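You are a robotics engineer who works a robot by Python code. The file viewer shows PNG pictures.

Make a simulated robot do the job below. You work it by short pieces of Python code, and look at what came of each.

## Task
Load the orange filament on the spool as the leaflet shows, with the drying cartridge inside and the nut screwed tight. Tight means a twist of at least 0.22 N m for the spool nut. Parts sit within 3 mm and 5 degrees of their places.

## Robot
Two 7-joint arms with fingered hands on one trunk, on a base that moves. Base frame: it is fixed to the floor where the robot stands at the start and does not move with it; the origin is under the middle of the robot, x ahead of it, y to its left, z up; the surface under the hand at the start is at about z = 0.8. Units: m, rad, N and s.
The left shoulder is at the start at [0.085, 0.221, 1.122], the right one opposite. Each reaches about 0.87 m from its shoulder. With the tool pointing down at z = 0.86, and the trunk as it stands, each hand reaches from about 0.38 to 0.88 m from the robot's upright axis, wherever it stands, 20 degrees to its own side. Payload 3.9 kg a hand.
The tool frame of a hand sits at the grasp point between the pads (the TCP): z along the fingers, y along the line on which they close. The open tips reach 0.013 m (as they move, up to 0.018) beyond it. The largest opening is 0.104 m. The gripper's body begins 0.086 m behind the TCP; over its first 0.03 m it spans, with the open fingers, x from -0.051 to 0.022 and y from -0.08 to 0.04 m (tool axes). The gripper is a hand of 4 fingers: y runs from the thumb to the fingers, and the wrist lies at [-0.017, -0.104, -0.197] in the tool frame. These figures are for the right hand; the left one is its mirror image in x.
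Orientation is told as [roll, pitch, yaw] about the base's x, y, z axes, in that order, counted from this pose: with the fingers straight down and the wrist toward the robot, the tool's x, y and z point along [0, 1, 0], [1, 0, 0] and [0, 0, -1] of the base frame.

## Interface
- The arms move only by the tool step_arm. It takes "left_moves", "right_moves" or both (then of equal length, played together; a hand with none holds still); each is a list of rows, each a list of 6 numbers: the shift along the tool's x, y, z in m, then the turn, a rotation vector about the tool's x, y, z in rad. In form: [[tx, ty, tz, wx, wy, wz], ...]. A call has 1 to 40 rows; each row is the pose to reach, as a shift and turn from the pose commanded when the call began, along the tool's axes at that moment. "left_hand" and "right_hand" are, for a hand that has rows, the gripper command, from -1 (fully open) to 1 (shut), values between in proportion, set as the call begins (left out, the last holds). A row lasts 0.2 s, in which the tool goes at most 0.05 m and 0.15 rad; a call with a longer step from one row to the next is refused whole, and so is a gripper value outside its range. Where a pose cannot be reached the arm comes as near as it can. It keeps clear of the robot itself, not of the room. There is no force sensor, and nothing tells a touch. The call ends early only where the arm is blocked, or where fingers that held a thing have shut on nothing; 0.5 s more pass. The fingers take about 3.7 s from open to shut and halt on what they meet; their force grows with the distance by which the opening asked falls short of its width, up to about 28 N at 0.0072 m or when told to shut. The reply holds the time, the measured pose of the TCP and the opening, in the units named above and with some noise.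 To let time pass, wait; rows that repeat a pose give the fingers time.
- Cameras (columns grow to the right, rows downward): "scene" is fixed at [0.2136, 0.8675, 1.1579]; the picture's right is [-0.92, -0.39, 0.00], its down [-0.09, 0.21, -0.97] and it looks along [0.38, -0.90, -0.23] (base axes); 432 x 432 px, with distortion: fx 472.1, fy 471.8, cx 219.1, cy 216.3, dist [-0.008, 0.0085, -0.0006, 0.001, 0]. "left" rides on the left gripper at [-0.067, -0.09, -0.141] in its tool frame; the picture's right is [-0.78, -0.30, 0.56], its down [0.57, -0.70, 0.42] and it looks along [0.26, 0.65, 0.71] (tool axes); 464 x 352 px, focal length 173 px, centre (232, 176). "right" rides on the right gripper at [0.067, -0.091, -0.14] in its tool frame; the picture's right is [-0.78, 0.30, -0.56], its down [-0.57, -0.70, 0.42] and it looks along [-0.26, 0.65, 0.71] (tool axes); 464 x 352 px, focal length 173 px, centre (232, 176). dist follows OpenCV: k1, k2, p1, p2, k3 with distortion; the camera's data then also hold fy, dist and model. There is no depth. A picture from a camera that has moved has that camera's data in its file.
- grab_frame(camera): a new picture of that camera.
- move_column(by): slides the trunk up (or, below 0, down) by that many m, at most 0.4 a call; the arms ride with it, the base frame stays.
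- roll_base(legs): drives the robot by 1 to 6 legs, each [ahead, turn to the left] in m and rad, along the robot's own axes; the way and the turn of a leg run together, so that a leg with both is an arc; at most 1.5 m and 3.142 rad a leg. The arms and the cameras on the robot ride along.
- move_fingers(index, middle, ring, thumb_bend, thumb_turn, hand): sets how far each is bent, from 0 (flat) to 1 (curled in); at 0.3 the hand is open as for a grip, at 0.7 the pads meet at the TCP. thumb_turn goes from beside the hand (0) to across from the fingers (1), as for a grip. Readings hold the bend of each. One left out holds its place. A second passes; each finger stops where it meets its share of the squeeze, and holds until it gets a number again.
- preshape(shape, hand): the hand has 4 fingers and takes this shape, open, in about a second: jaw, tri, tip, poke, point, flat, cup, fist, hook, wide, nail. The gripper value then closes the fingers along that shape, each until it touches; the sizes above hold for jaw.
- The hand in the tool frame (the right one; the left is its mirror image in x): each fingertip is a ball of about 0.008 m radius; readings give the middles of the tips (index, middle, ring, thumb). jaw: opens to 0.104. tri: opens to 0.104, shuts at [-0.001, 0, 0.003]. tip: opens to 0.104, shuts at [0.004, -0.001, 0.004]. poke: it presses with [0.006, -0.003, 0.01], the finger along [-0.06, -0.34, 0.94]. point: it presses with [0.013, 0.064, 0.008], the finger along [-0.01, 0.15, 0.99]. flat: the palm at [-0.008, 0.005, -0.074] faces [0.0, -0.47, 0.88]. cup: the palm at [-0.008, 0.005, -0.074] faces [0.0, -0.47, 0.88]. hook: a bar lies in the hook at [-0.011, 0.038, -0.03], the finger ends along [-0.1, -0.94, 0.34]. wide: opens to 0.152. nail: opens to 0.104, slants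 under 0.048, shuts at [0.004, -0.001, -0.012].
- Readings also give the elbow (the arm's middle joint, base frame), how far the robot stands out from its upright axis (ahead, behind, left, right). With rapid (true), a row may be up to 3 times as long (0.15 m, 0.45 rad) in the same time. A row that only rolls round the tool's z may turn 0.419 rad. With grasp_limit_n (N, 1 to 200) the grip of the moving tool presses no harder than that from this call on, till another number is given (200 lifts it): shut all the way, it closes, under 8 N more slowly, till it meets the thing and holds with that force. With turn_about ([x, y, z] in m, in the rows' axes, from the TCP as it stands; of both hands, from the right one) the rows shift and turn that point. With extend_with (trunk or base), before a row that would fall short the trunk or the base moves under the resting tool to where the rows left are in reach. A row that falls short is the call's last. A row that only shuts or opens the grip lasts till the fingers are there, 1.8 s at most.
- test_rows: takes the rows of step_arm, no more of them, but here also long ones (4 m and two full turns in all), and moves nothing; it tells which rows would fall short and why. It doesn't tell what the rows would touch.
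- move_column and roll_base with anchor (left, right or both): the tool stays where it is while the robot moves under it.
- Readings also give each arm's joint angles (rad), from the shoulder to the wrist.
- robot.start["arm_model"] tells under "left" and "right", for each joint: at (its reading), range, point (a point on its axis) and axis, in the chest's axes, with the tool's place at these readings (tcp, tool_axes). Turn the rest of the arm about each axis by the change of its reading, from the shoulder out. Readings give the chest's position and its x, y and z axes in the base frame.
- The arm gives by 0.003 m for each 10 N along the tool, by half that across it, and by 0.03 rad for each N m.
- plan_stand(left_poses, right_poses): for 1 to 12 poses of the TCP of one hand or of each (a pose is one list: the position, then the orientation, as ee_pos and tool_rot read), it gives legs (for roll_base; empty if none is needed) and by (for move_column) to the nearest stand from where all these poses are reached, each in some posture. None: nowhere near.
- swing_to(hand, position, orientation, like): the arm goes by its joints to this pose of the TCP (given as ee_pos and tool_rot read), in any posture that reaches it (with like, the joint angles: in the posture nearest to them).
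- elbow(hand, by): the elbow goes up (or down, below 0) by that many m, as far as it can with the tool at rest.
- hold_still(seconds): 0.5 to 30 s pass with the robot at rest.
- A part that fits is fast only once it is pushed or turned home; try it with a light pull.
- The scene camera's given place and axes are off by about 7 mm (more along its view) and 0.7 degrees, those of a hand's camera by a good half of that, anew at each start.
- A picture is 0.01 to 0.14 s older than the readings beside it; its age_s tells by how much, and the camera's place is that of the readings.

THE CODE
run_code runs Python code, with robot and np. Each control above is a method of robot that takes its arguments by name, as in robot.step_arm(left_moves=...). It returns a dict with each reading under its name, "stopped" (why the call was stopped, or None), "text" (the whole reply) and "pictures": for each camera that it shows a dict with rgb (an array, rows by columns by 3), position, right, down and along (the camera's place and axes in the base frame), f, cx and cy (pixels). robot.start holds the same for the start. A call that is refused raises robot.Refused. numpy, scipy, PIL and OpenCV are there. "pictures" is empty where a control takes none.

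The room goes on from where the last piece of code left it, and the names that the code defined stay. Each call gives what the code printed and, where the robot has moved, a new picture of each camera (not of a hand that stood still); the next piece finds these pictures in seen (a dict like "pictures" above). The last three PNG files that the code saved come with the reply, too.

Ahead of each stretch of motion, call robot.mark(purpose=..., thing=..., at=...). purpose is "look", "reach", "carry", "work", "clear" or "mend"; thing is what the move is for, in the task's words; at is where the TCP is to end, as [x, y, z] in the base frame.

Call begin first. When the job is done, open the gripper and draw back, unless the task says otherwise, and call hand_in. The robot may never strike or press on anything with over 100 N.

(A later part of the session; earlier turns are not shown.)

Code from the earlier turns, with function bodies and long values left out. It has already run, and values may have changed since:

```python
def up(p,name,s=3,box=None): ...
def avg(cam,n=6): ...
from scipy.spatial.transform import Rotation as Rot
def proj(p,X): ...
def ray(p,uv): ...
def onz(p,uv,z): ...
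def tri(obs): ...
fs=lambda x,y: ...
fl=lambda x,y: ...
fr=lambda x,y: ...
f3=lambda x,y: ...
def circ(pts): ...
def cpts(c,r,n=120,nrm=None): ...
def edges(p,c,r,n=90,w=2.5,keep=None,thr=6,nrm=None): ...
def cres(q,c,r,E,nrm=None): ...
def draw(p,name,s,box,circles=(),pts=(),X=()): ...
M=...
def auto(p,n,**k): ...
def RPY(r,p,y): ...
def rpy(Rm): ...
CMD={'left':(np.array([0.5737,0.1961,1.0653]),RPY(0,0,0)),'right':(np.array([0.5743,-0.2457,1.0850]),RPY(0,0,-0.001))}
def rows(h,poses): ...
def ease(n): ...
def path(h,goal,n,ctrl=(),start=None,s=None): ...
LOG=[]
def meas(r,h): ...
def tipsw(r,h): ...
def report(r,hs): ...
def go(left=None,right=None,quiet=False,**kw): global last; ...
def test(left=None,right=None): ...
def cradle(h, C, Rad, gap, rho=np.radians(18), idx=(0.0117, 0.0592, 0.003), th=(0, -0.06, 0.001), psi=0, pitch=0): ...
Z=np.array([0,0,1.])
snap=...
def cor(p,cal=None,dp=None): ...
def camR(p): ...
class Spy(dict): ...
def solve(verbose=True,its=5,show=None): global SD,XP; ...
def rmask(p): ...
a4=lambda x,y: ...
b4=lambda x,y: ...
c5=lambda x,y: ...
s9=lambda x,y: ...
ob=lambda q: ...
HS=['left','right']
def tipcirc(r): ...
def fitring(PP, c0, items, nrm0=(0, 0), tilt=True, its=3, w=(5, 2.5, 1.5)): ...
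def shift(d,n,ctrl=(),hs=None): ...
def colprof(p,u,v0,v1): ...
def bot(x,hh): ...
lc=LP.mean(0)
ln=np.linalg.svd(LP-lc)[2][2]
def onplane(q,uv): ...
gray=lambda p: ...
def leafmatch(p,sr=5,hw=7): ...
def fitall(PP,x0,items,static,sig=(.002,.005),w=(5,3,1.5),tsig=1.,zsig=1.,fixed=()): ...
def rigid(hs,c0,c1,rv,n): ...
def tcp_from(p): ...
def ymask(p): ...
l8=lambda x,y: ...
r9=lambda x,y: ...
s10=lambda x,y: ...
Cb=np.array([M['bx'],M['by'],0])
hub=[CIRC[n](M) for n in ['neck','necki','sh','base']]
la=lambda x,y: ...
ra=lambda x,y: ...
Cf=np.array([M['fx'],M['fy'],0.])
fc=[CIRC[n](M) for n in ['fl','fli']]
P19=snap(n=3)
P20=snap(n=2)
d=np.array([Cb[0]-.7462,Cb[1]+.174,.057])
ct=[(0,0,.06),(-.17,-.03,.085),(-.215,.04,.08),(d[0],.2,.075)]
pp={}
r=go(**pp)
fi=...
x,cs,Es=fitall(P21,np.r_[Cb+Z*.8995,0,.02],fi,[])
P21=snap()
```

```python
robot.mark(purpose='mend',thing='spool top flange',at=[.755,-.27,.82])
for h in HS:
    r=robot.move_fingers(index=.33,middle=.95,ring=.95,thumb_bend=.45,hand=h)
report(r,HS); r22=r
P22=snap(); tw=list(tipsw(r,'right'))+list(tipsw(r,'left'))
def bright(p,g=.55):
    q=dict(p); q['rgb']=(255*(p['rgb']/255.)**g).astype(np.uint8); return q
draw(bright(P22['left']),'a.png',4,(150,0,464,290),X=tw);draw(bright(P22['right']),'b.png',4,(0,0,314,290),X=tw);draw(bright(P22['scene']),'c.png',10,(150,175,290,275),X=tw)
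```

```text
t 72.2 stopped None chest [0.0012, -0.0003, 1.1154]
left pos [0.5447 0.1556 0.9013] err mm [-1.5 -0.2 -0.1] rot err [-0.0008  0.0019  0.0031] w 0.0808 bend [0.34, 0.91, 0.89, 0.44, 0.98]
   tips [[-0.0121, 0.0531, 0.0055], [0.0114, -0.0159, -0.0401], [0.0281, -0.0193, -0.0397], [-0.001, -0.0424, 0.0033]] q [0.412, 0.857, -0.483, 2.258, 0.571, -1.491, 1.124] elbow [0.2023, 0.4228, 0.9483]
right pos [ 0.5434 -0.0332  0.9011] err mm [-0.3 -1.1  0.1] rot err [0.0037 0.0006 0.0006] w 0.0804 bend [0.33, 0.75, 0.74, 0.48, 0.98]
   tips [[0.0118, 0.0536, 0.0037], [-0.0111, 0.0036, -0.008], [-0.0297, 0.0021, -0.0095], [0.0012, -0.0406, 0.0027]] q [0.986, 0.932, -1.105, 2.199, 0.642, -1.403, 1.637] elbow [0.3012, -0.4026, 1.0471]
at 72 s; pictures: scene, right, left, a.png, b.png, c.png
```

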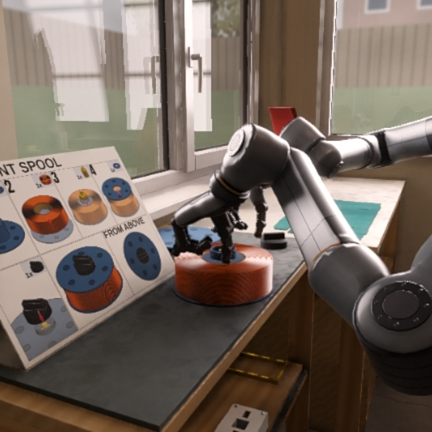

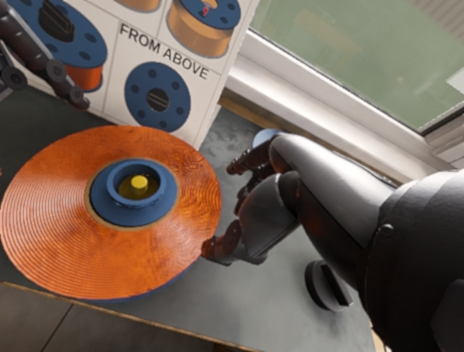

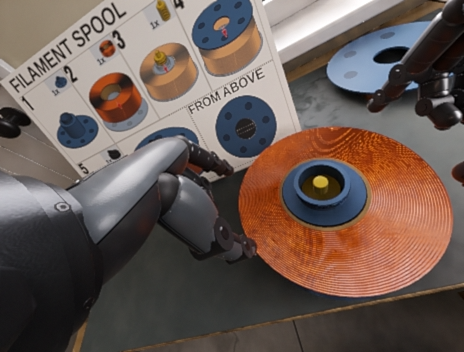

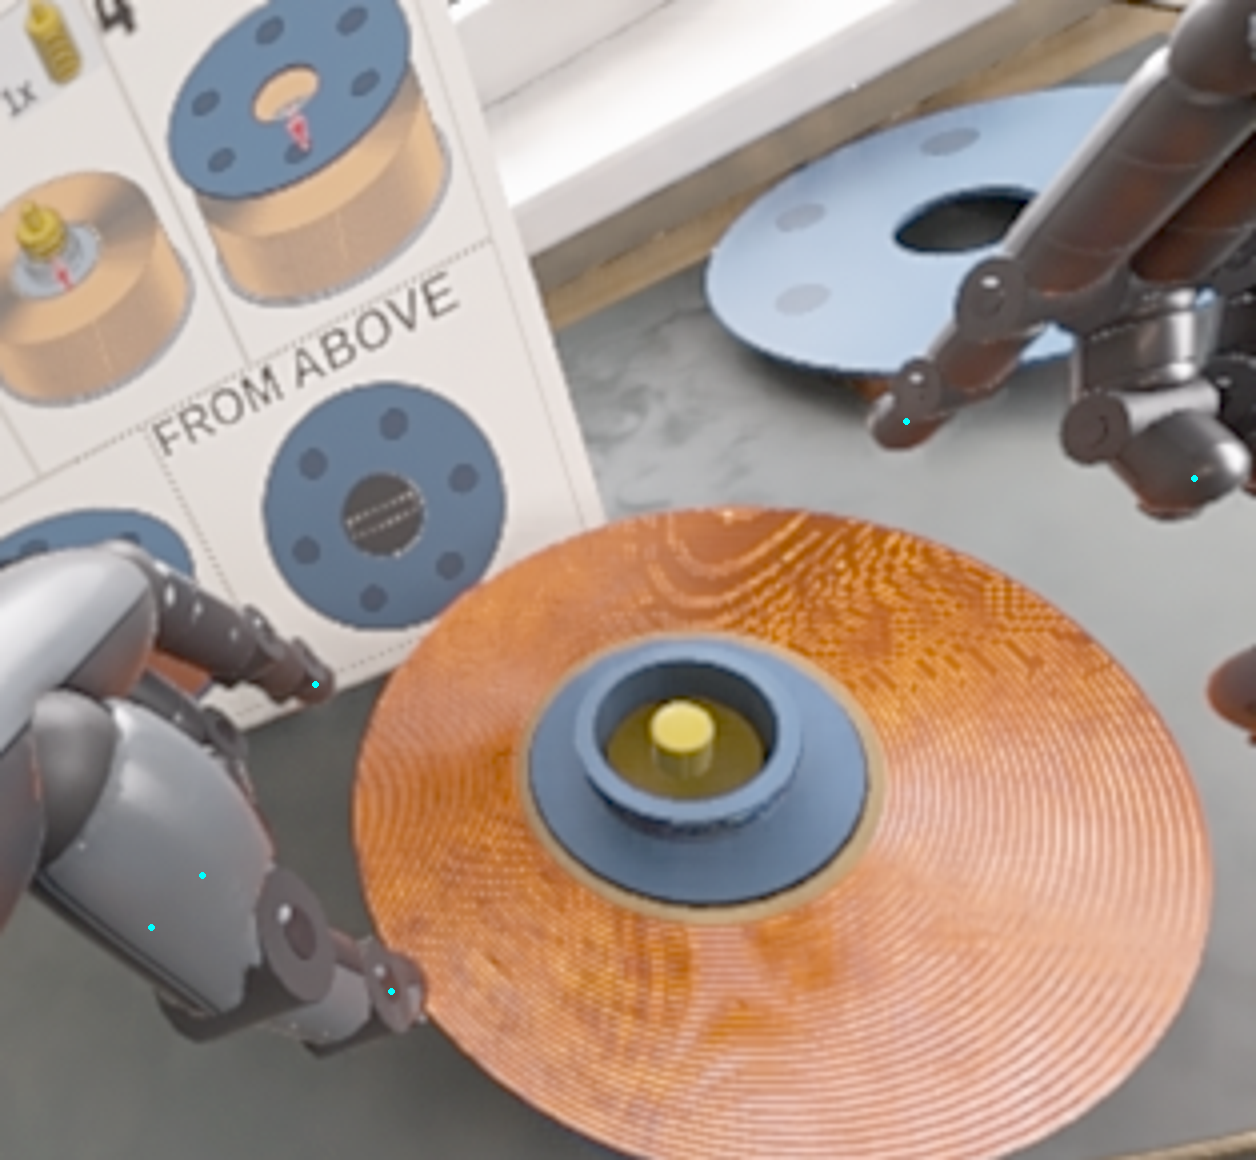

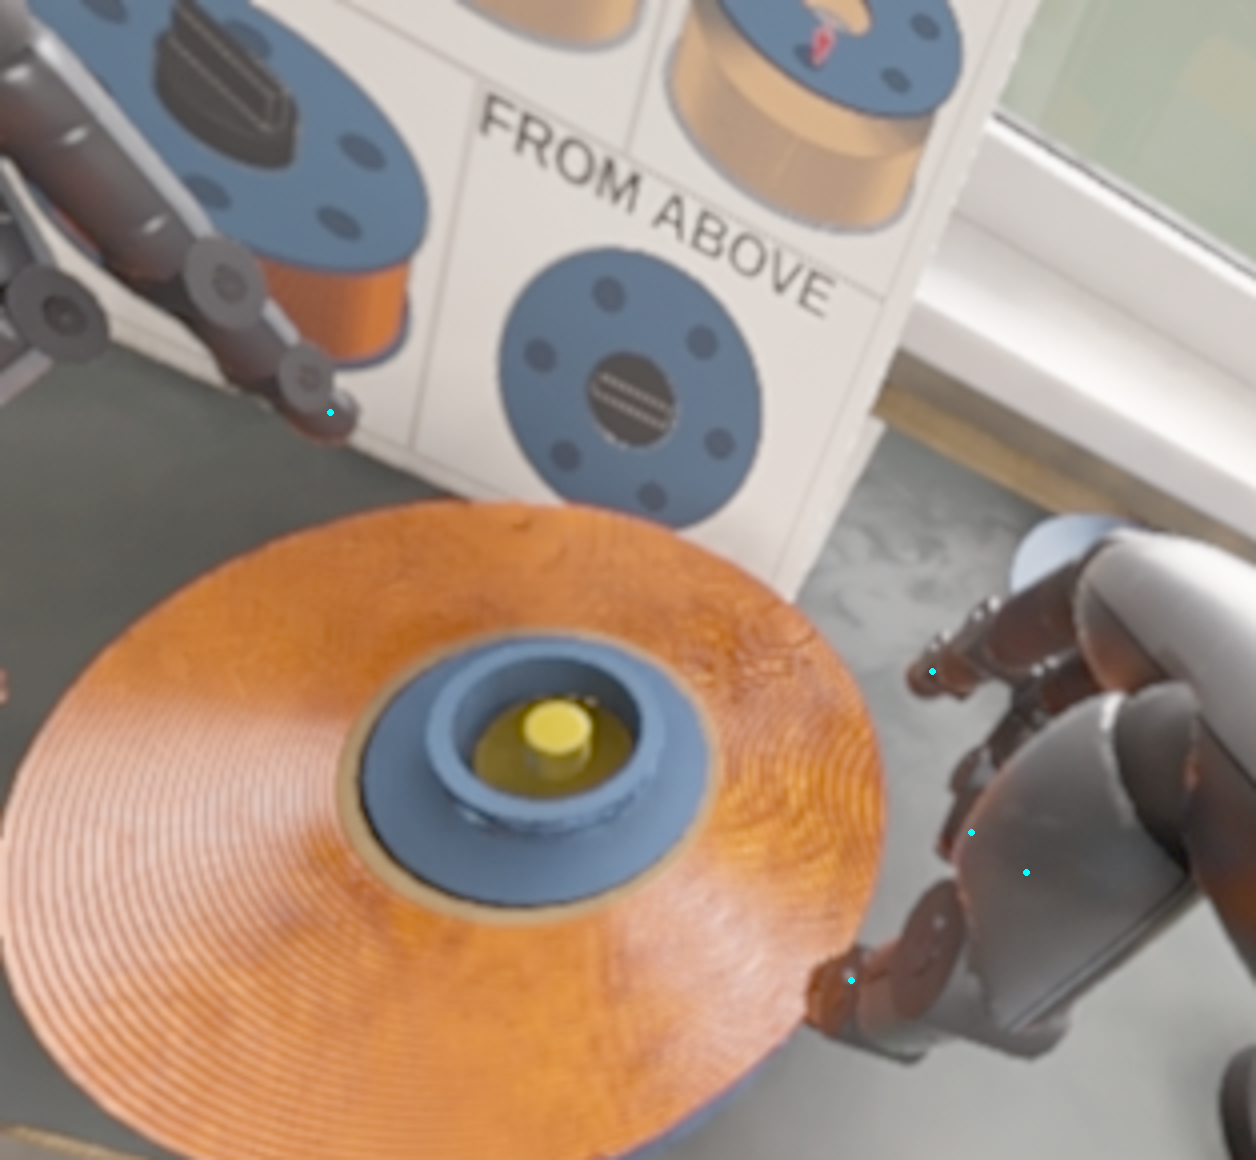

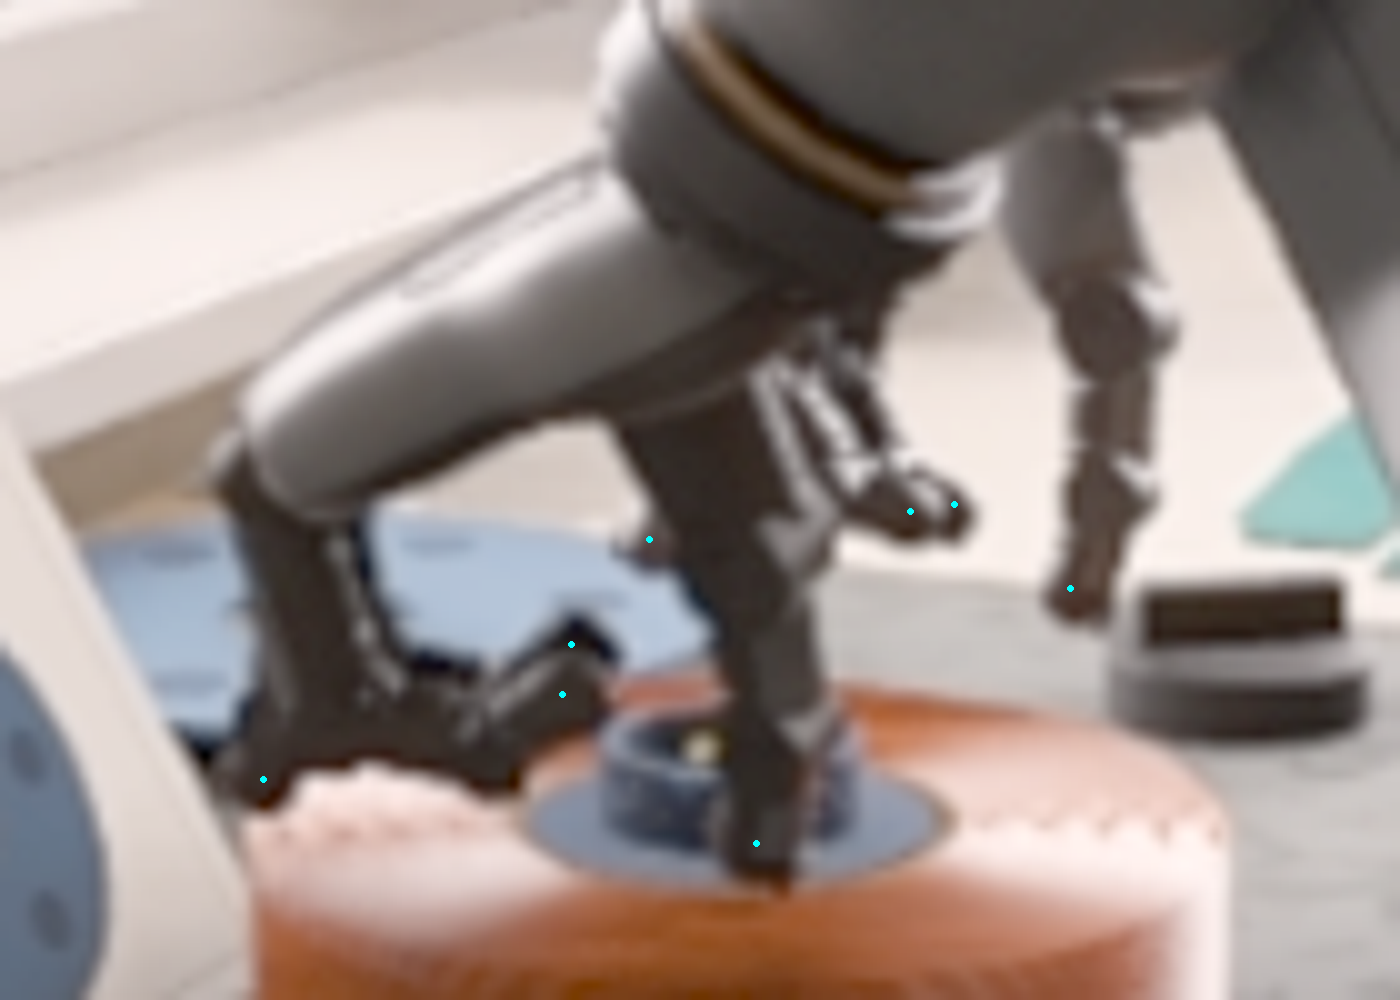

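```python
print([X for X in XP if X[0]>.65 and 0<X[1]<.05])
Cf=np.array([.7546,-.1739,0])
KW={'left':dict(rho=np.radians(18),idx=(.0117,.0533,.005),th=(.0005,-.0424,.0033)),'right':dict(rho=np.radians(22),idx=(.0117,.0536,.004),th=(.0007,-.0408,.003))}
gl=cradle('left',Cf+Z*.855,.096,.007,**KW['left']); gr=cradle('right',Cf+Z*.855,.096,.007,**KW['right'])
pl=path('left',gl,18,ctrl=[[.545,.10,.96],[.545,-.14,.96],[.65,-.115,.92],[.745,-.085,.89]])
pr=path('right',gr,18,ctrl=[[.545,-.11,.96],[.545,-.35,.96],[.65,-.32,.92],[.745,-.29,.89]])
HP=np.array([[.049,.05,-.08],[.051,0,-.105],[.051,-.04,-.125],[.057,-.06,-.14],[.04,.045,-.035],[.02,.07,-.03],[.07,-.104,-.197]])
def clear_leaf(pose):
    W=pose[0]+HP@pose[1].T; W=np.vstack([W]+[W[i]*(1-t)+W[i+1]*t for i in range(3) for t in (.25,.5,.75)]); dn=(W-lc)@ln; dy=np.clip(.023-W[:,1],0,None)
    return np.sqrt(dn**2+dy**2).min()
print([round(clear_leaf(q),3) for q in pl],clear_leaf(cradle('left',Cf+Z*.821,.096,.006,**KW['left'])))
t=test(pl,pr)
if t['text'].startswith('every row') and min(clear_leaf(q) for q in pl)>.01:
    r=go(pl,pr)
    P23=snap(); tw=list(tipsw(r,'right'))+list(tipsw(r,'left'))
    fi=[('left',0,M['rf'],lambda u,P:u[0]>262),('right',0,M['rf'],lambda u,P:u[0]<198),('left',0,M['rfi'],lambda u,P:u[1]>180),('right',0,M['rfi'],lambda u,P:u[1]>180)]
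    x,cs,Es=fitall(P23,np.r_[Cf+Z*M['zf'],0,0],fi,[],sig=(.0008,.002),tsig=1e-4,zsig=.0005)
    for h in HS: print(h,'tcp',tcp_from(P23[h])[0]-CMD[h][0],rpy(tcp_from(P23[h])[1])-rpy(CMD[h][1]))
    draw(P23['left'],'a.png',3,None,cs,X=tw);draw(P23['right'],'b.png',4,(0,0,284,320),cs,X=tw);draw(P23['scene'],'c.png',6,(110,150,260,280),cs,X=tw+list(gl[0]+HP@gl[1].T))
```

```text
[array([0.8095, 0.0226, 1.0739]), array([0.6603, 0.0259, 0.8141])]
[np.float64(0.103), np.float64(0.106), np.float64(0.11), np.float64(0.113), np.float64(0.112), np.float64(0.107), np.float64(0.095), np.float64(0.084), np.float64(0.08), np.float64(0.073), np.float64(0.053), np.float64(0.04), np.float64(0.033), np.float64(0.025), np.float64(0.019), np.float64(0.014), np.float64(0.013), np.float64(0.012)] 0.011174923980543398
every row is in reach
left fingertips at the last pose, as now bent (base frame): [[0.802, -0.075, 0.856], [0.731, -0.047, 0.892], [0.724, -0.032, 0.887], [0.707, -0.075, 0.855]]
right fingertips at the last pose, as now bent (base frame): [[0.803, -0.274, 0.857], [0.75, -0.294, 0.859], [0.746, -0.311, 0.853], [0.707, -0.274, 0.854]]
t 76.3 stopped None chest [0.0016, -0.0001, 1.1154]
left pos [ 0.7484 -0.0697  0.8561] err mm [ 0.  -1.4 -1. ] rot err [ 0.0014 -0.0019 -0.0023] w 0.0814 bend [0.33, 0.95, 0.95, 0.44, 0.98]
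   tips [[-0.0114, 0.0538, 0.0049], [0.0113, -0.0106, -0.0479], [0.0289, -0.0145, -0.0524], [-0.001, -0.0424, 0.0033]] q [1.119, 0.199, -0.883, 1.014, 0.543, -1.056, 1.185] elbow [0.3547, 0.201, 1.0086]
right pos [ 0.7491 -0.2798  0.8566] err mm [ 1.6 -0.1  0.7] rot err [ 0.0011  0.0009 -0.0015] w 0.0809 bend [0.33, 0.95, 0.95, 0.46, 0.98]
   tips [[0.0118, 0.0536, 0.0037], [-0.0101, -0.01, -0.0478], [-0.0289, -0.0142, -0.0539], [0.0015, -0.0425, 0.0034]] q [0.956, 1.012, -0.946, 1.311, 1.271, -0.764, 0.721] elbow [0.2893, -0.4199, 1.0568]
fit [ 0.7539 -0.1725  0.8293 -0.     -0.    ] sd [0.0006 0.0006 0.0004 0.0001 0.0001] cost 12.3 [67, 65, 53, 58] {'left': 0, 'right': 0}
 dp left [-0.0008 -0.0007 -0.0004] [ 0.0003  0.0019 -0.0008]
 dp right [ 0.0008  0.0007 -0.    ] [ 0.      0.0003 -0.0001]
left tcp [-0.0007  0.0009 -0.0015] [ 0.002  -0.0016 -0.0004]
right tcp [0.0014 0.0003 0.0007] [ 0.0004 -0.0012 -0.0018]
at 76 s; pictures: scene, right, left, a.png, b.png, c.png
```

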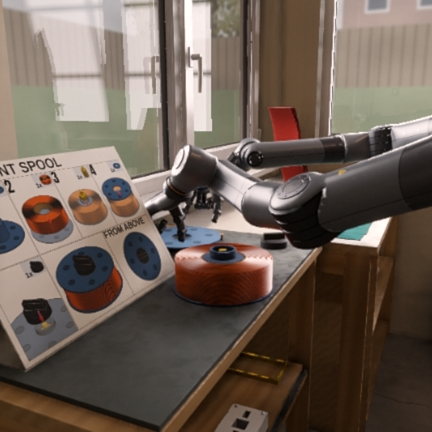

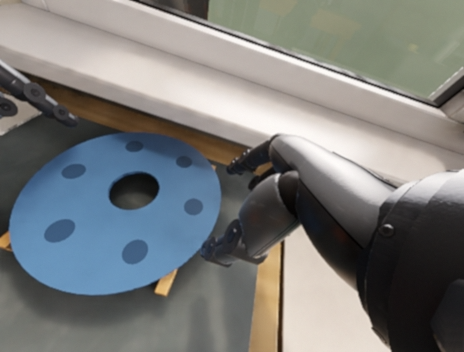

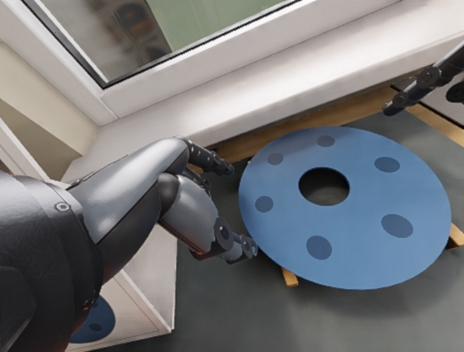

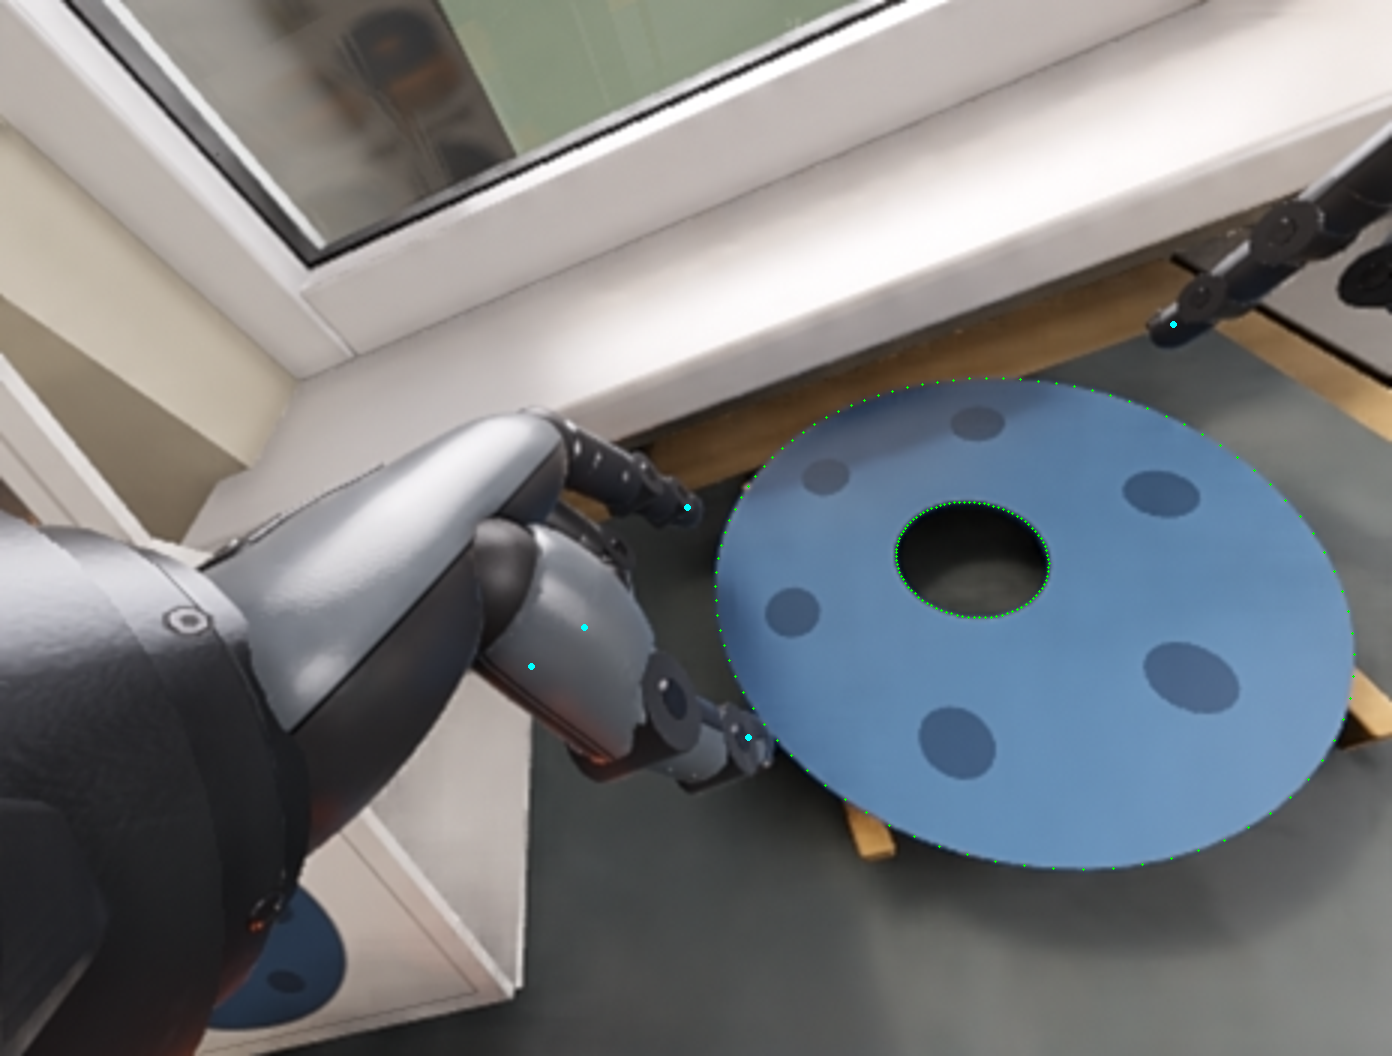

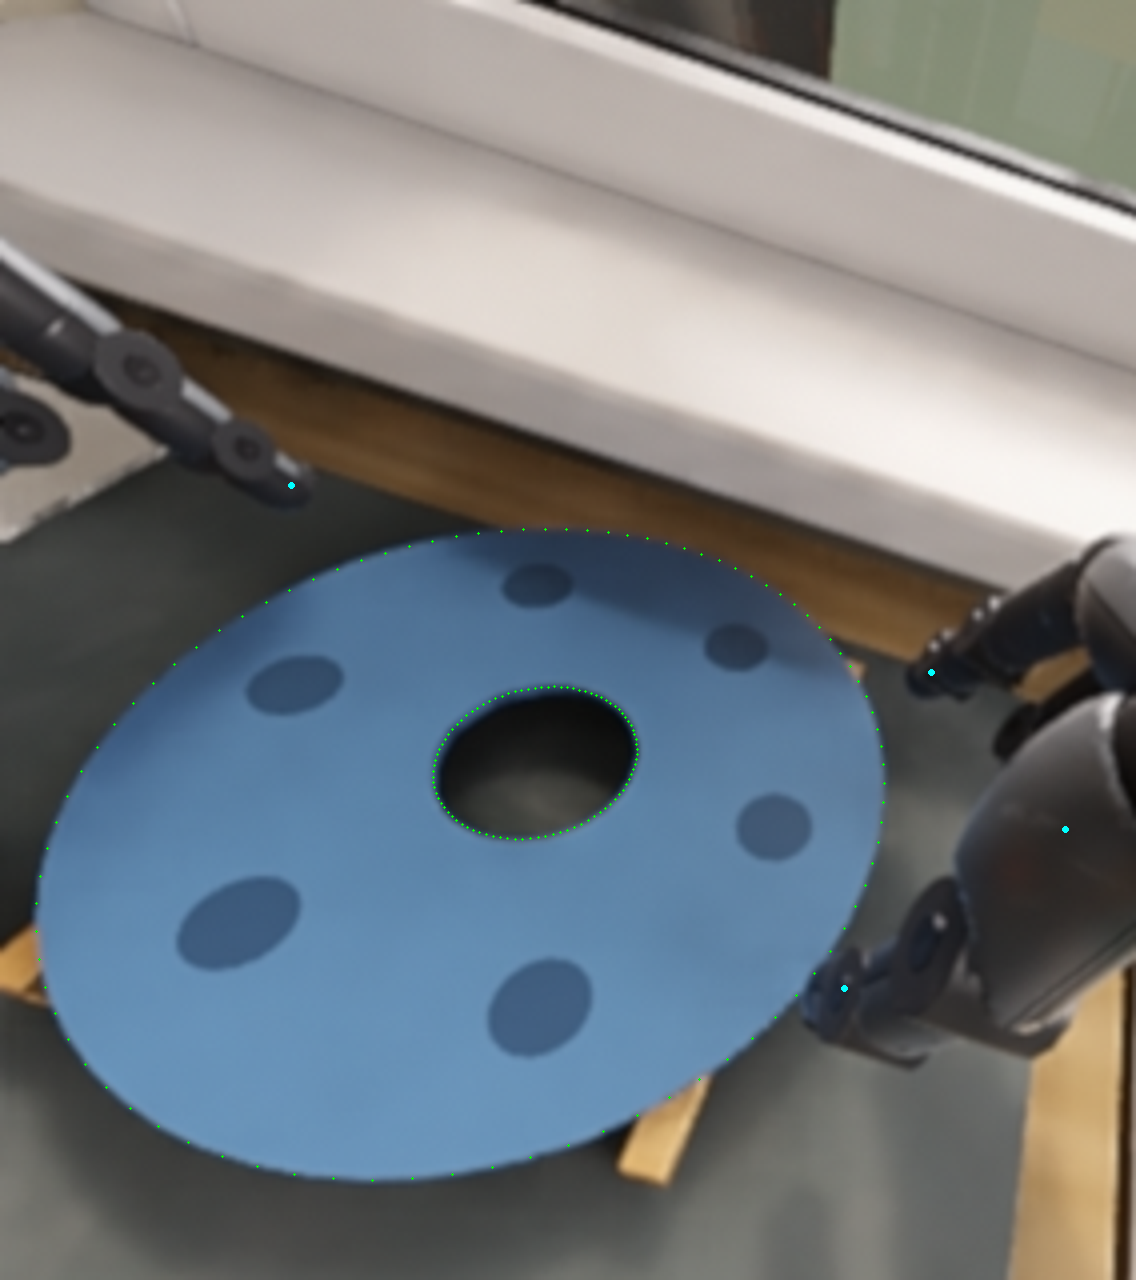

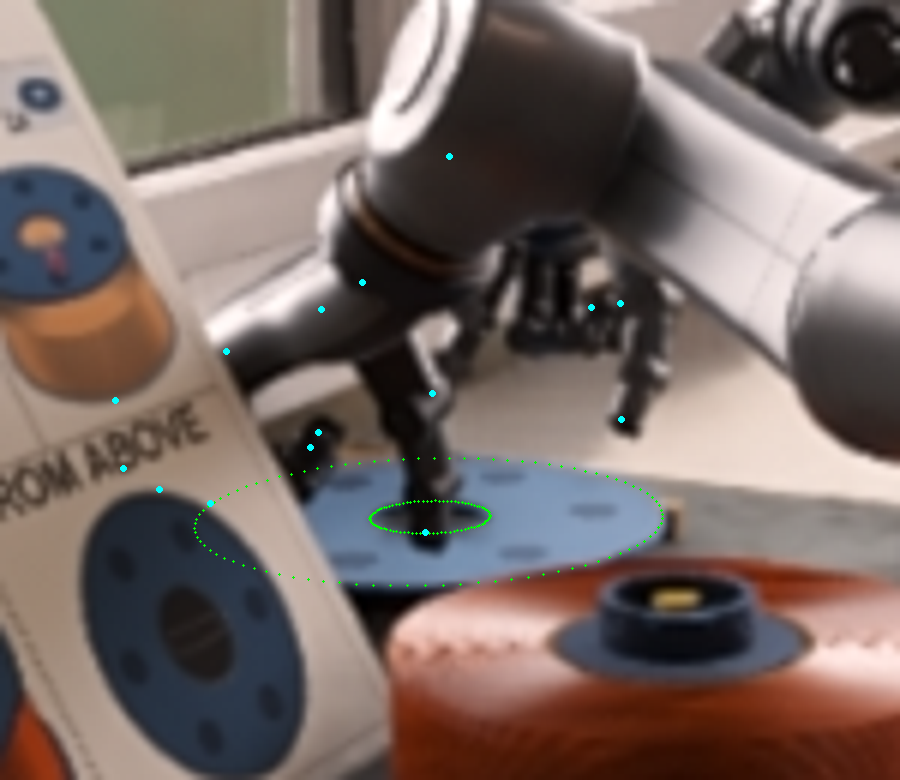

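```python
Cf=np.array([.7539,-.1725,0])
KW['right']['th']=(.001,-.0424,.0033)
ER={'left':np.array([-.0004,.0002,-.0009]),'right':np.array([.0014,0,.0004])}; zf=.8215
pp={}
for h in HS:
    cr=lambda gap:cradle(h,Cf+Z*zf-ER[h],.096,gap,**KW[h])
    a=path(h,cr(.007),6,ctrl=[cr(.0085)[0]+Z*.012]); pp[h]=a+path(h,cr(-.0025),5,start=a[-1])
r=go(**pp); tipcirc(r)
P24=snap(n=2); tw=list(tipsw(r,'right'))+list(tipsw(r,'left'))
fi=[('left',0,M['rf'],lambda u,P:u[0]>262),('right',0,M['rf'],lambda u,P:u[0]<198),('left',0,M['rfi'],lambda u,P:u[1]>172),('right',0,M['rfi'],lambda u,P:u[1]>172)]
x,cs,Es=fitall(P24,np.r_[Cf+Z*M['zf'],0,0],fi,[],sig=(.001,.002))
def rimrel(r,x):
    Q=Rot.from_rotvec([x[3],x[4],0]).as_matrix(); T=(np.array([tipsw(r,h)[i] for h in HS for i in (0,3)])-x[:3])@Q
    print('tips r',np.hypot(T[:,0],T[:,1]),'below underside mm',np.round(-1000*(T[:,2]+.003),1)); return -(T[:,2]+.003)
rimrel(r,x)
draw(P24['left'],'a.png',4,(180,80,464,320),cs,X=tw);draw(P24['right'],'b.png',4,(0,80,284,320),cs,X=tw)
```

```text
t 78.9 stopped None chest [0.0015, -0.0002, 1.1154]
left pos [ 0.7474 -0.0763  0.8257] err mm [-0.7  0.3  1.2] rot err [ 0.0014 -0.0019 -0.0023] w 0.0851 bend [0.3, 0.95, 0.95, 0.44, 0.99]
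   tips [[-0.0119, 0.0588, 0.0033], [0.0113, -0.0106, -0.0479], [0.0289, -0.0145, -0.0524], [0.0005, -0.0404, 0.0026]] q [1.101, 0.15, -0.908, 0.934, 0.511, -0.986, 1.196] elbow [0.3476, 0.1881, 0.9995]
right pos [ 0.7471 -0.2705  0.8223] err mm [ 0.9 -1.8  0.2] rot err [-0.0014  0.0052  0.0007] w 0.0898 bend [0.27, 0.95, 0.95, 0.45, 0.99]
   tips [[0.0131, 0.0626, 0.001], [-0.0101, -0.01, -0.0478], [-0.0289, -0.0142, -0.0539], [0.0008, -0.041, 0.0025]] q [0.922, 0.963, -0.962, 1.281, 1.23, -0.719, 0.723] elbow [0.2892, -0.4131, 1.0432]
tip circle (array([ 0.7577, -0.1737]), np.float64(0.1047882425888047), array([-0.0005,  0.0005,  0.0005, -0.0005])) [0.8263 0.823  0.8259 0.8205]
fit [ 0.7558 -0.1751  0.8299 -0.0069 -0.002 ] sd [0.0007 0.0008 0.0008 0.0027 0.0026] cost 10.3 [56, 55, 40, 42] {'left': 0, 'right': 0}
 dp left [-0.0006 -0.0001 -0.0008] [ 0.001  -0.0001 -0.0002]
 dp right [0.0007 0.0001 0.0008] [-0.0005  0.0001 -0.0002]
tips r [0.1065 0.1058 0.1049 0.102 ] below underside mm [0.  3.2 1.7 6.9]
at 79 s; pictures: scene, right, left, a.png, b.png
```

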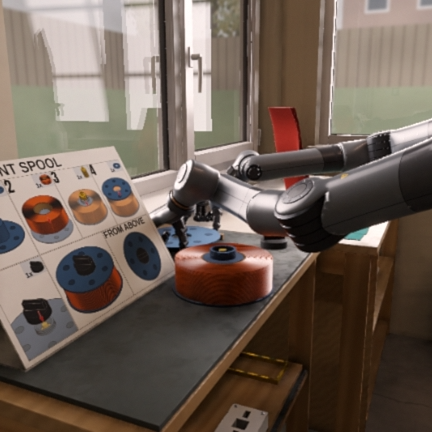

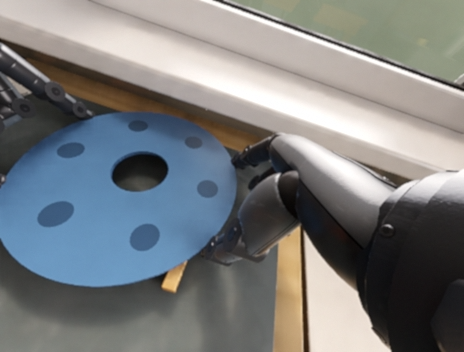

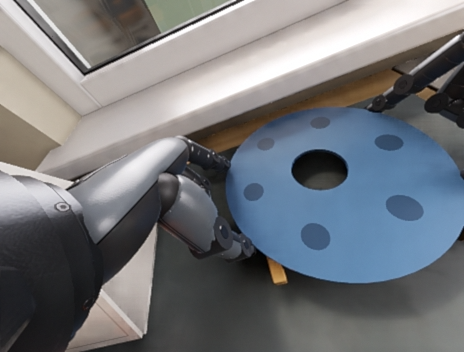

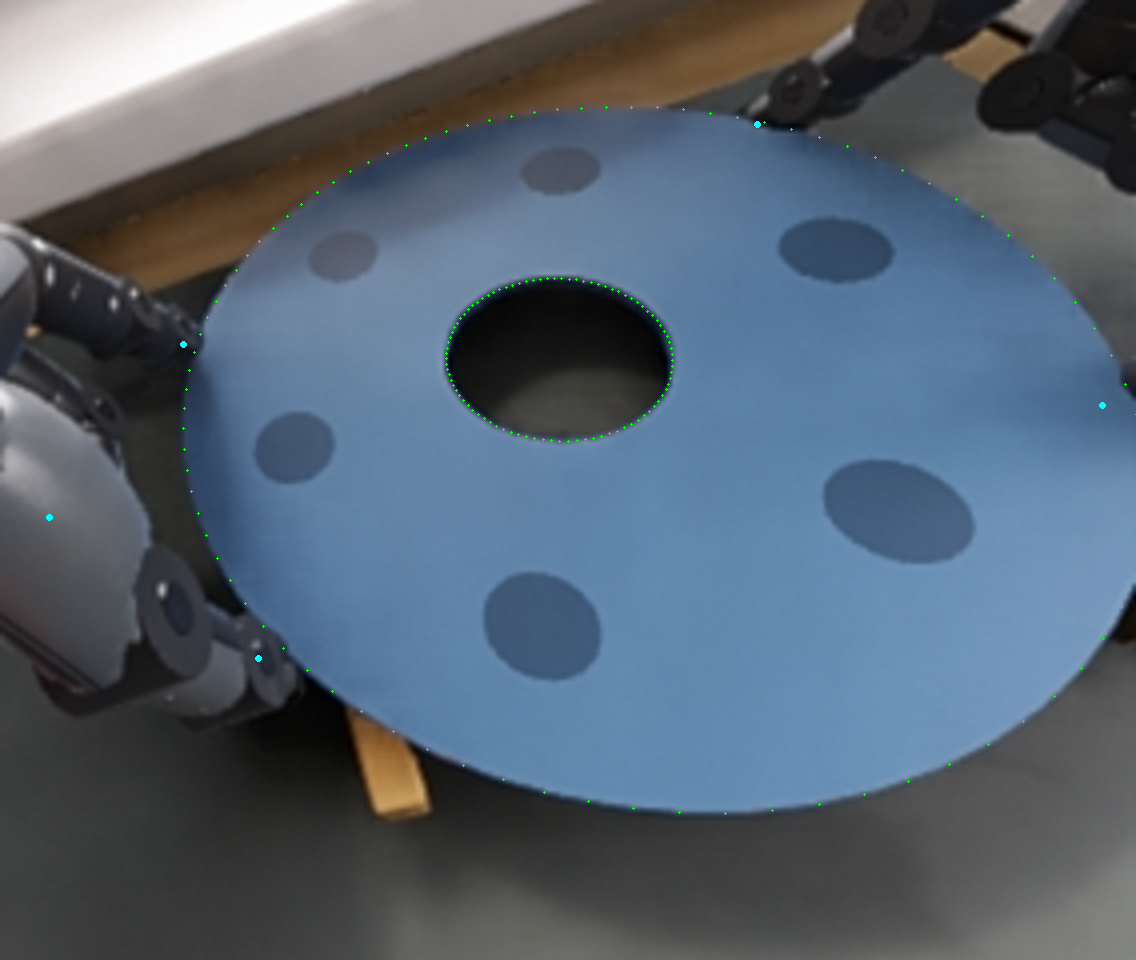

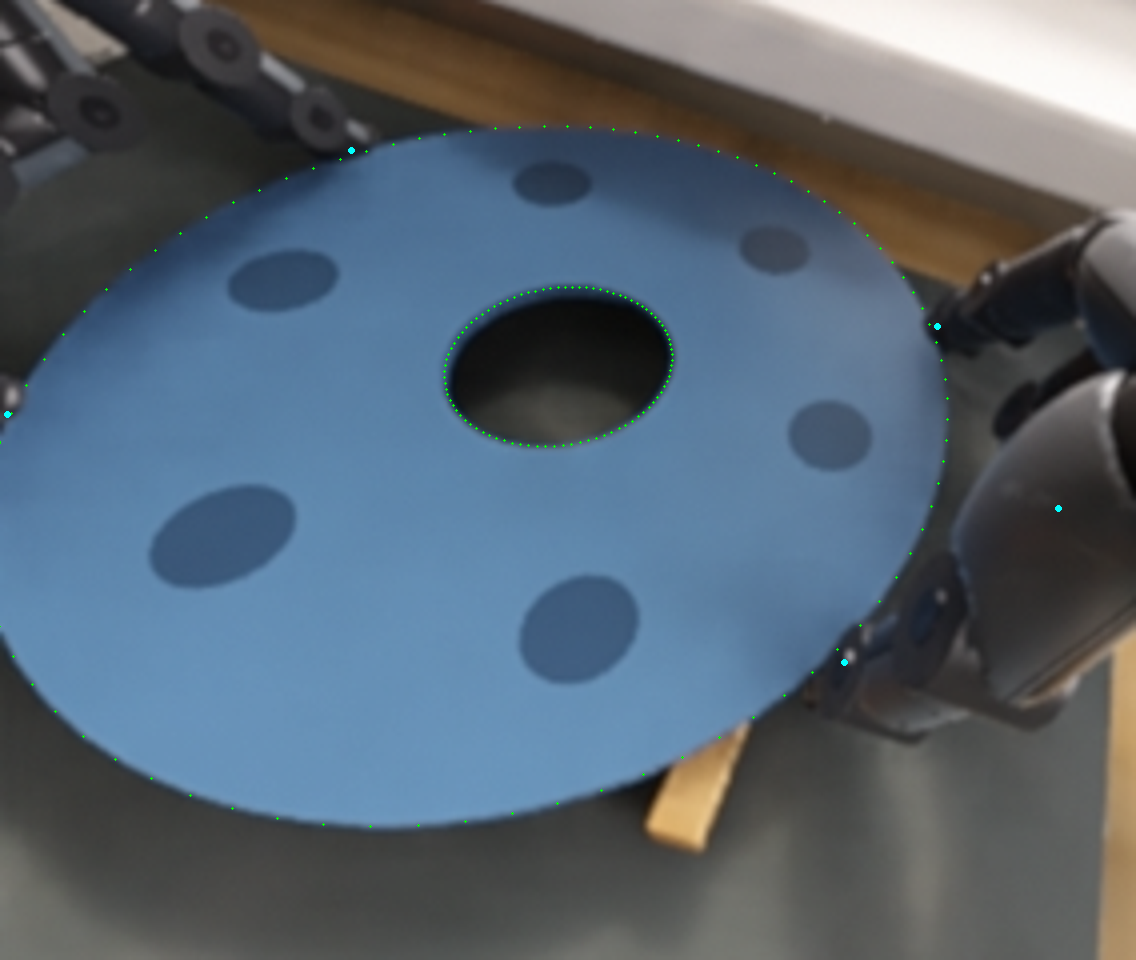

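```python
pp={}
for h,dz,th in (('left',-.0038,.035),('right',-.002,.048)):
    c=tipsw(r,h)[[0,3]].mean(0)
    pp.update(rigid([h],c,c+[0,.0008*(1 if h=='right' else -1),dz],[0,th,0],4))
r=go(**pp); tipcirc(r)
P25=snap(n=2); tw=list(tipsw(r,'right'))+list(tipsw(r,'left'))
x,cs,Es=fitall(P25,x,fi,[],sig=(.001,.002)); rimrel(r,x)
draw(P25['left'],'a.png',4,(180,80,464,320),cs,X=tw);draw(P25['right'],'b.png',4,(0,80,284,320),cs,X=tw)
```

```text
t 80.2 stopped None chest [0.0015, -0.0001, 1.1154]
left pos [ 0.7497 -0.076   0.821 ] err mm [1.6 1.4 0. ] rot err [ 0.0017 -0.0046  0.0096] w 0.0763 bend [0.36, 0.95, 0.95, 0.43, 0.99]
   tips [[-0.0112, 0.0492, 0.0063], [0.0113, -0.0106, -0.0479], [0.0289, -0.0145, -0.0524], [-0.0015, -0.0419, 0.0032]] q [1.124, 0.129, -0.901, 0.88, 0.546, -0.993, 1.178] elbow [0.351, 0.1829, 1.005]
right pos [ 0.7449 -0.2705  0.8203] err mm [-1.2 -2.6 -0.4] rot err [-0.0052 -0.0022  0.004 ] w 0.0911 bend [0.28, 0.95, 0.95, 0.51, 1.0]
   tips [[0.013, 0.0644, 0.0001], [-0.0101, -0.01, -0.0478], [-0.0289, -0.0142, -0.0539], [-0.0008, -0.0414, 0.0028]] q [0.948, 0.946, -0.965, 1.246, 1.269, -0.77, 0.696] elbow [0.2934, -0.4106, 1.0462]
tip circle (array([ 0.7559, -0.1763]), np.float64(0.1039534311535349), array([-0.0002,  0.0002,  0.0001, -0.0001])) [0.8169 0.8197 0.8221 0.8193]
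fit [ 0.7541 -0.1771  0.8295 -0.0153 -0.0045] sd [0.0007 0.0008 0.0008 0.0027 0.0026] cost 10.1 [50, 52, 41, 43] {'left': 0, 'right': 0}
 dp left [-0.0003  0.0002 -0.0002] [0.0016 0.0003 0.    ]
 dp right [ 0.0003 -0.0002  0.0002] [-0.0015 -0.0003 -0.0002]
tips r [0.1055 0.1042 0.1042 0.1021] below underside mm [8.3 5.2 6.1 8.4]
at 80 s; pictures: scene, left, a.png, b.png
```

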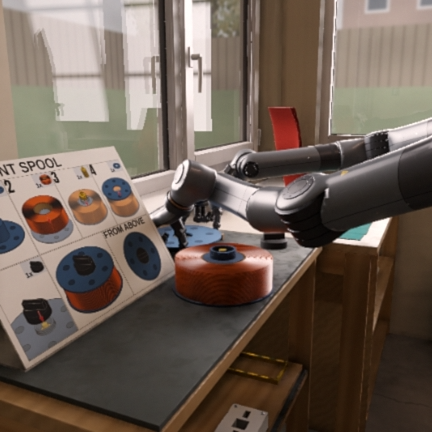

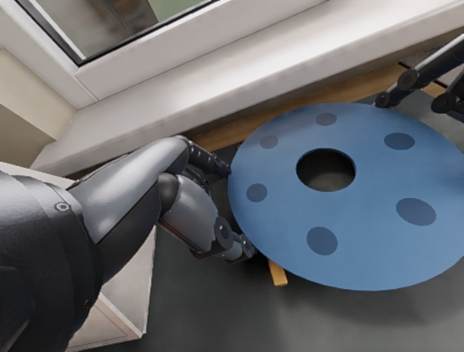

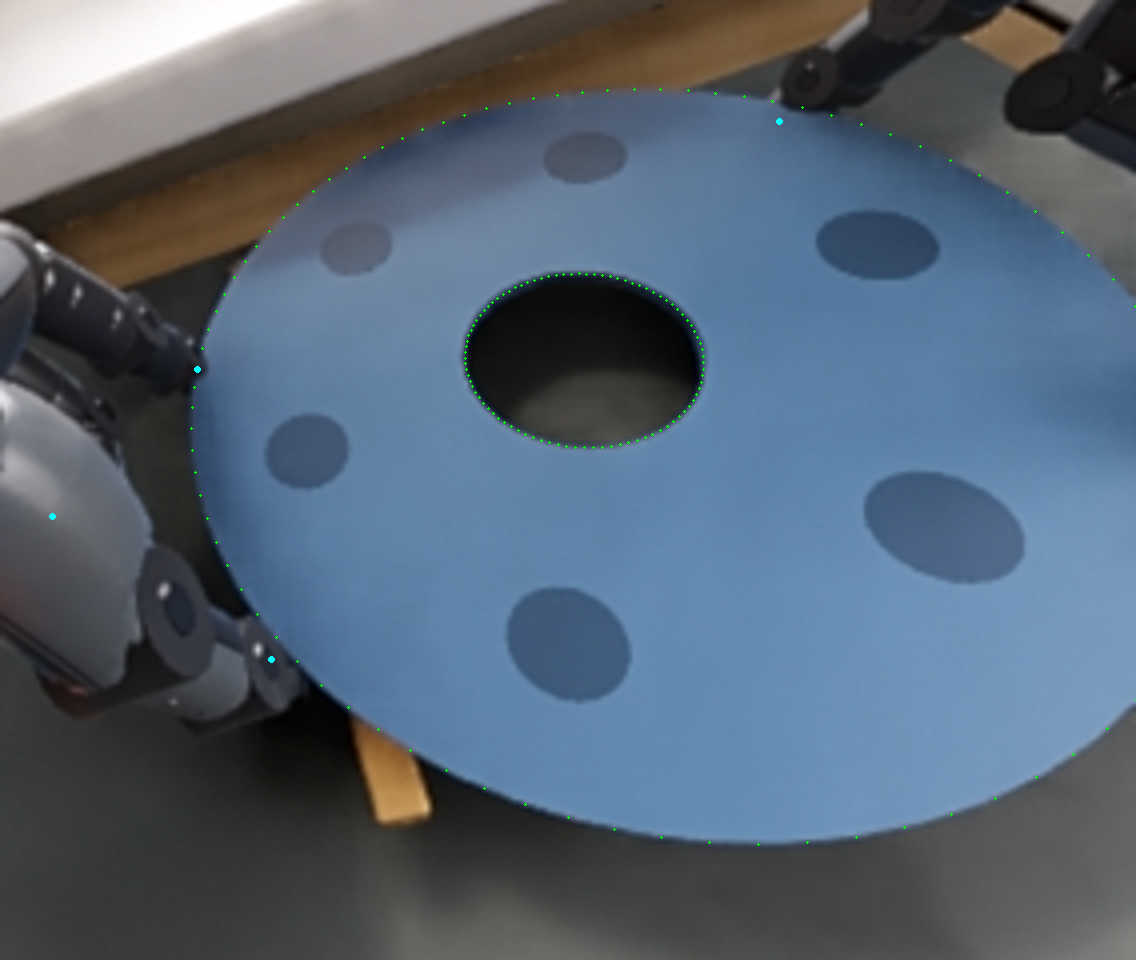

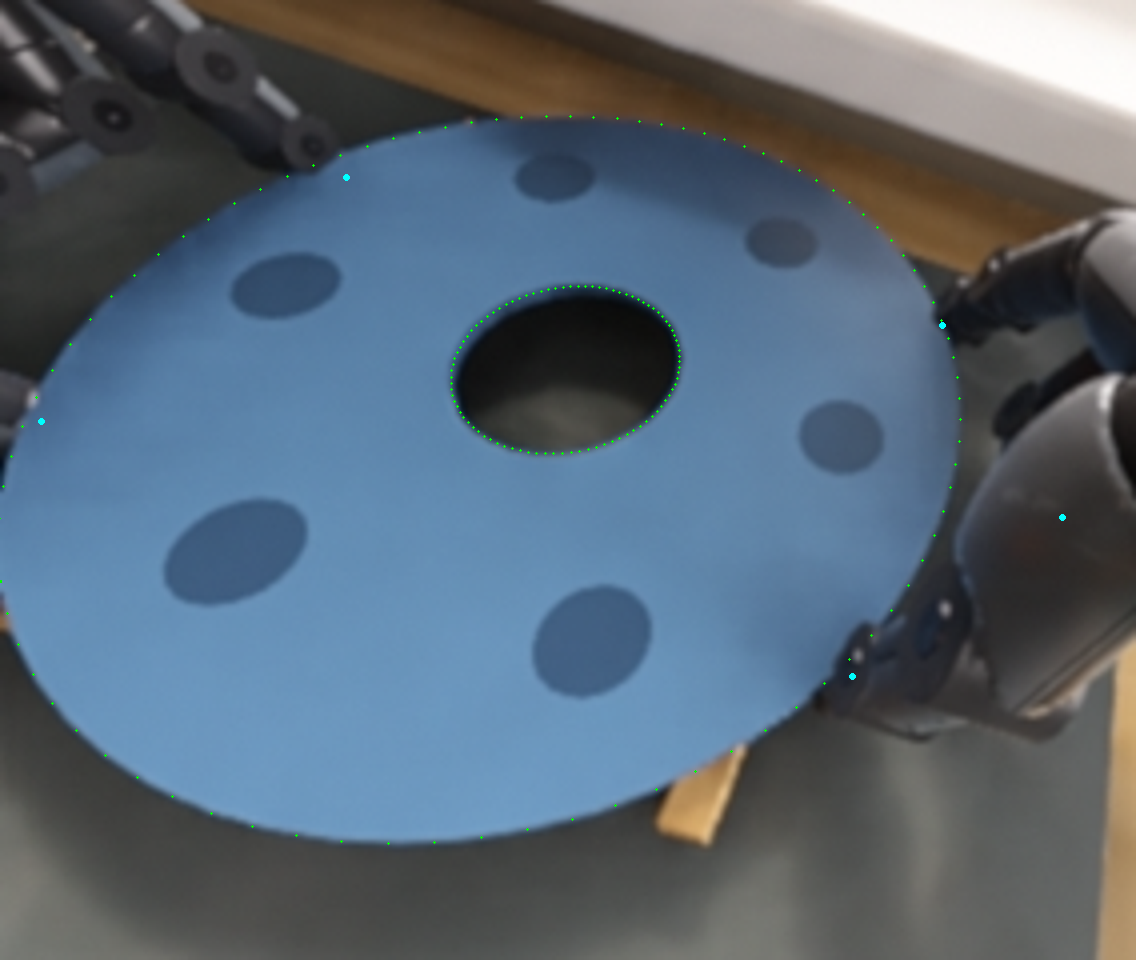

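```python
robot.mark(purpose='carry',thing='spool top flange',at=[float(v) for v in CMD['right'][0]+Cb-Cf+Z*.047])
r=go(**shift(Z*.010,4)); tipcirc(r)
P26=snap(n=1); tw=list(tipsw(r,'right'))+list(tipsw(r,'left'))
x,cs,Es=fitall(P26,x+[0,0,.009,0,0],fi,[],sig=(.001,.002)); rimrel(r,x)
import time; time.sleep(2)
P27=snap(n=1)
x2,cs2,Es=fitall(P27,x,fi,[],sig=(.001,.002)); rimrel(r,x2)
draw(P27['left'],'a.png',3,(180,80,464,320),cs2,X=tw);draw(P27['right'],'b.png',3,(0,80,284,320),cs2,X=tw);draw(P27['scene'],'c.png',8,(130,200,250,280),cs2,X=tw)
```

```text
t 81.5 stopped None chest [0.0017, -0.0001, 1.1154]
left pos [ 0.7481 -0.0757  0.8303] err mm [ 0.   1.7 -0.7] rot err [ 0.0023 -0.0015  0.0046] w 0.0772 bend [0.35, 0.95, 0.95, 0.41, 0.99]
   tips [[-0.0109, 0.0498, 0.0051], [0.0113, -0.0106, -0.0479], [0.0289, -0.0145, -0.0524], [-0.0008, -0.0406, 0.0046]] q [1.131, 0.138, -0.888, 0.899, 0.553, -1.018, 1.169] elbow [0.3522, 0.1813, 1.0059]
right pos [ 0.747  -0.2689  0.8303] err mm [ 0.9 -1.  -0.4] rot err [-0.0021 -0.0015  0.0019] w 0.0919 bend [0.29, 0.95, 0.95, 0.52, 0.99]
   tips [[0.013, 0.0644, 0.0001], [-0.0101, -0.01, -0.0478], [-0.0289, -0.0142, -0.0539], [0.0, -0.0422, 0.0034]] q [0.956, 0.953, -0.956, 1.253, 1.276, -0.785, 0.695] elbow [0.2974, -0.407, 1.0486]
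tip circle (array([ 0.7572, -0.175 ]), np.float64(0.10345315836368742), array([-0.0011,  0.0011,  0.0009, -0.0009])) [0.8271 0.8275 0.832  0.8291]
fit [ 0.7541 -0.1762  0.8384 -0.0171  0.0155] sd [0.0008 0.0008 0.0008 0.0033 0.0034] cost 24.5 [29, 30, 42, 44] {'left': 0, 'right': 0}
 dp left [-0.0003  0.0004 -0.0004] [0.0003 0.0004 0.0001]
 dp right [ 0.0003 -0.0004  0.0004] [-0.0001 -0.0004 -0.0003]
tips r [0.1049 0.1043 0.105  0.0997] below underside mm [6.  7.  4.  8.6]
fit [ 0.7535 -0.176   0.8373  0.0012  0.1055] sd [0.0008 0.0008 0.0008 0.0026 0.0027] cost 11.7 [50, 52, 44, 45] {'left': 0, 'right': 0}
 dp left [-0.0003  0.0002 -0.0005] [ 0.0011  0.     -0.0001]
 dp right [ 0.0003 -0.0002  0.0005] [-0.0008 -0.     -0.0001]
tips r [0.1051 0.1032 0.1057 0.0993] below underside mm [ 2.5 11.7 -4.  10.2]
at 81 s; pictures: scene, right, left, a.png, b.png, c.png
```

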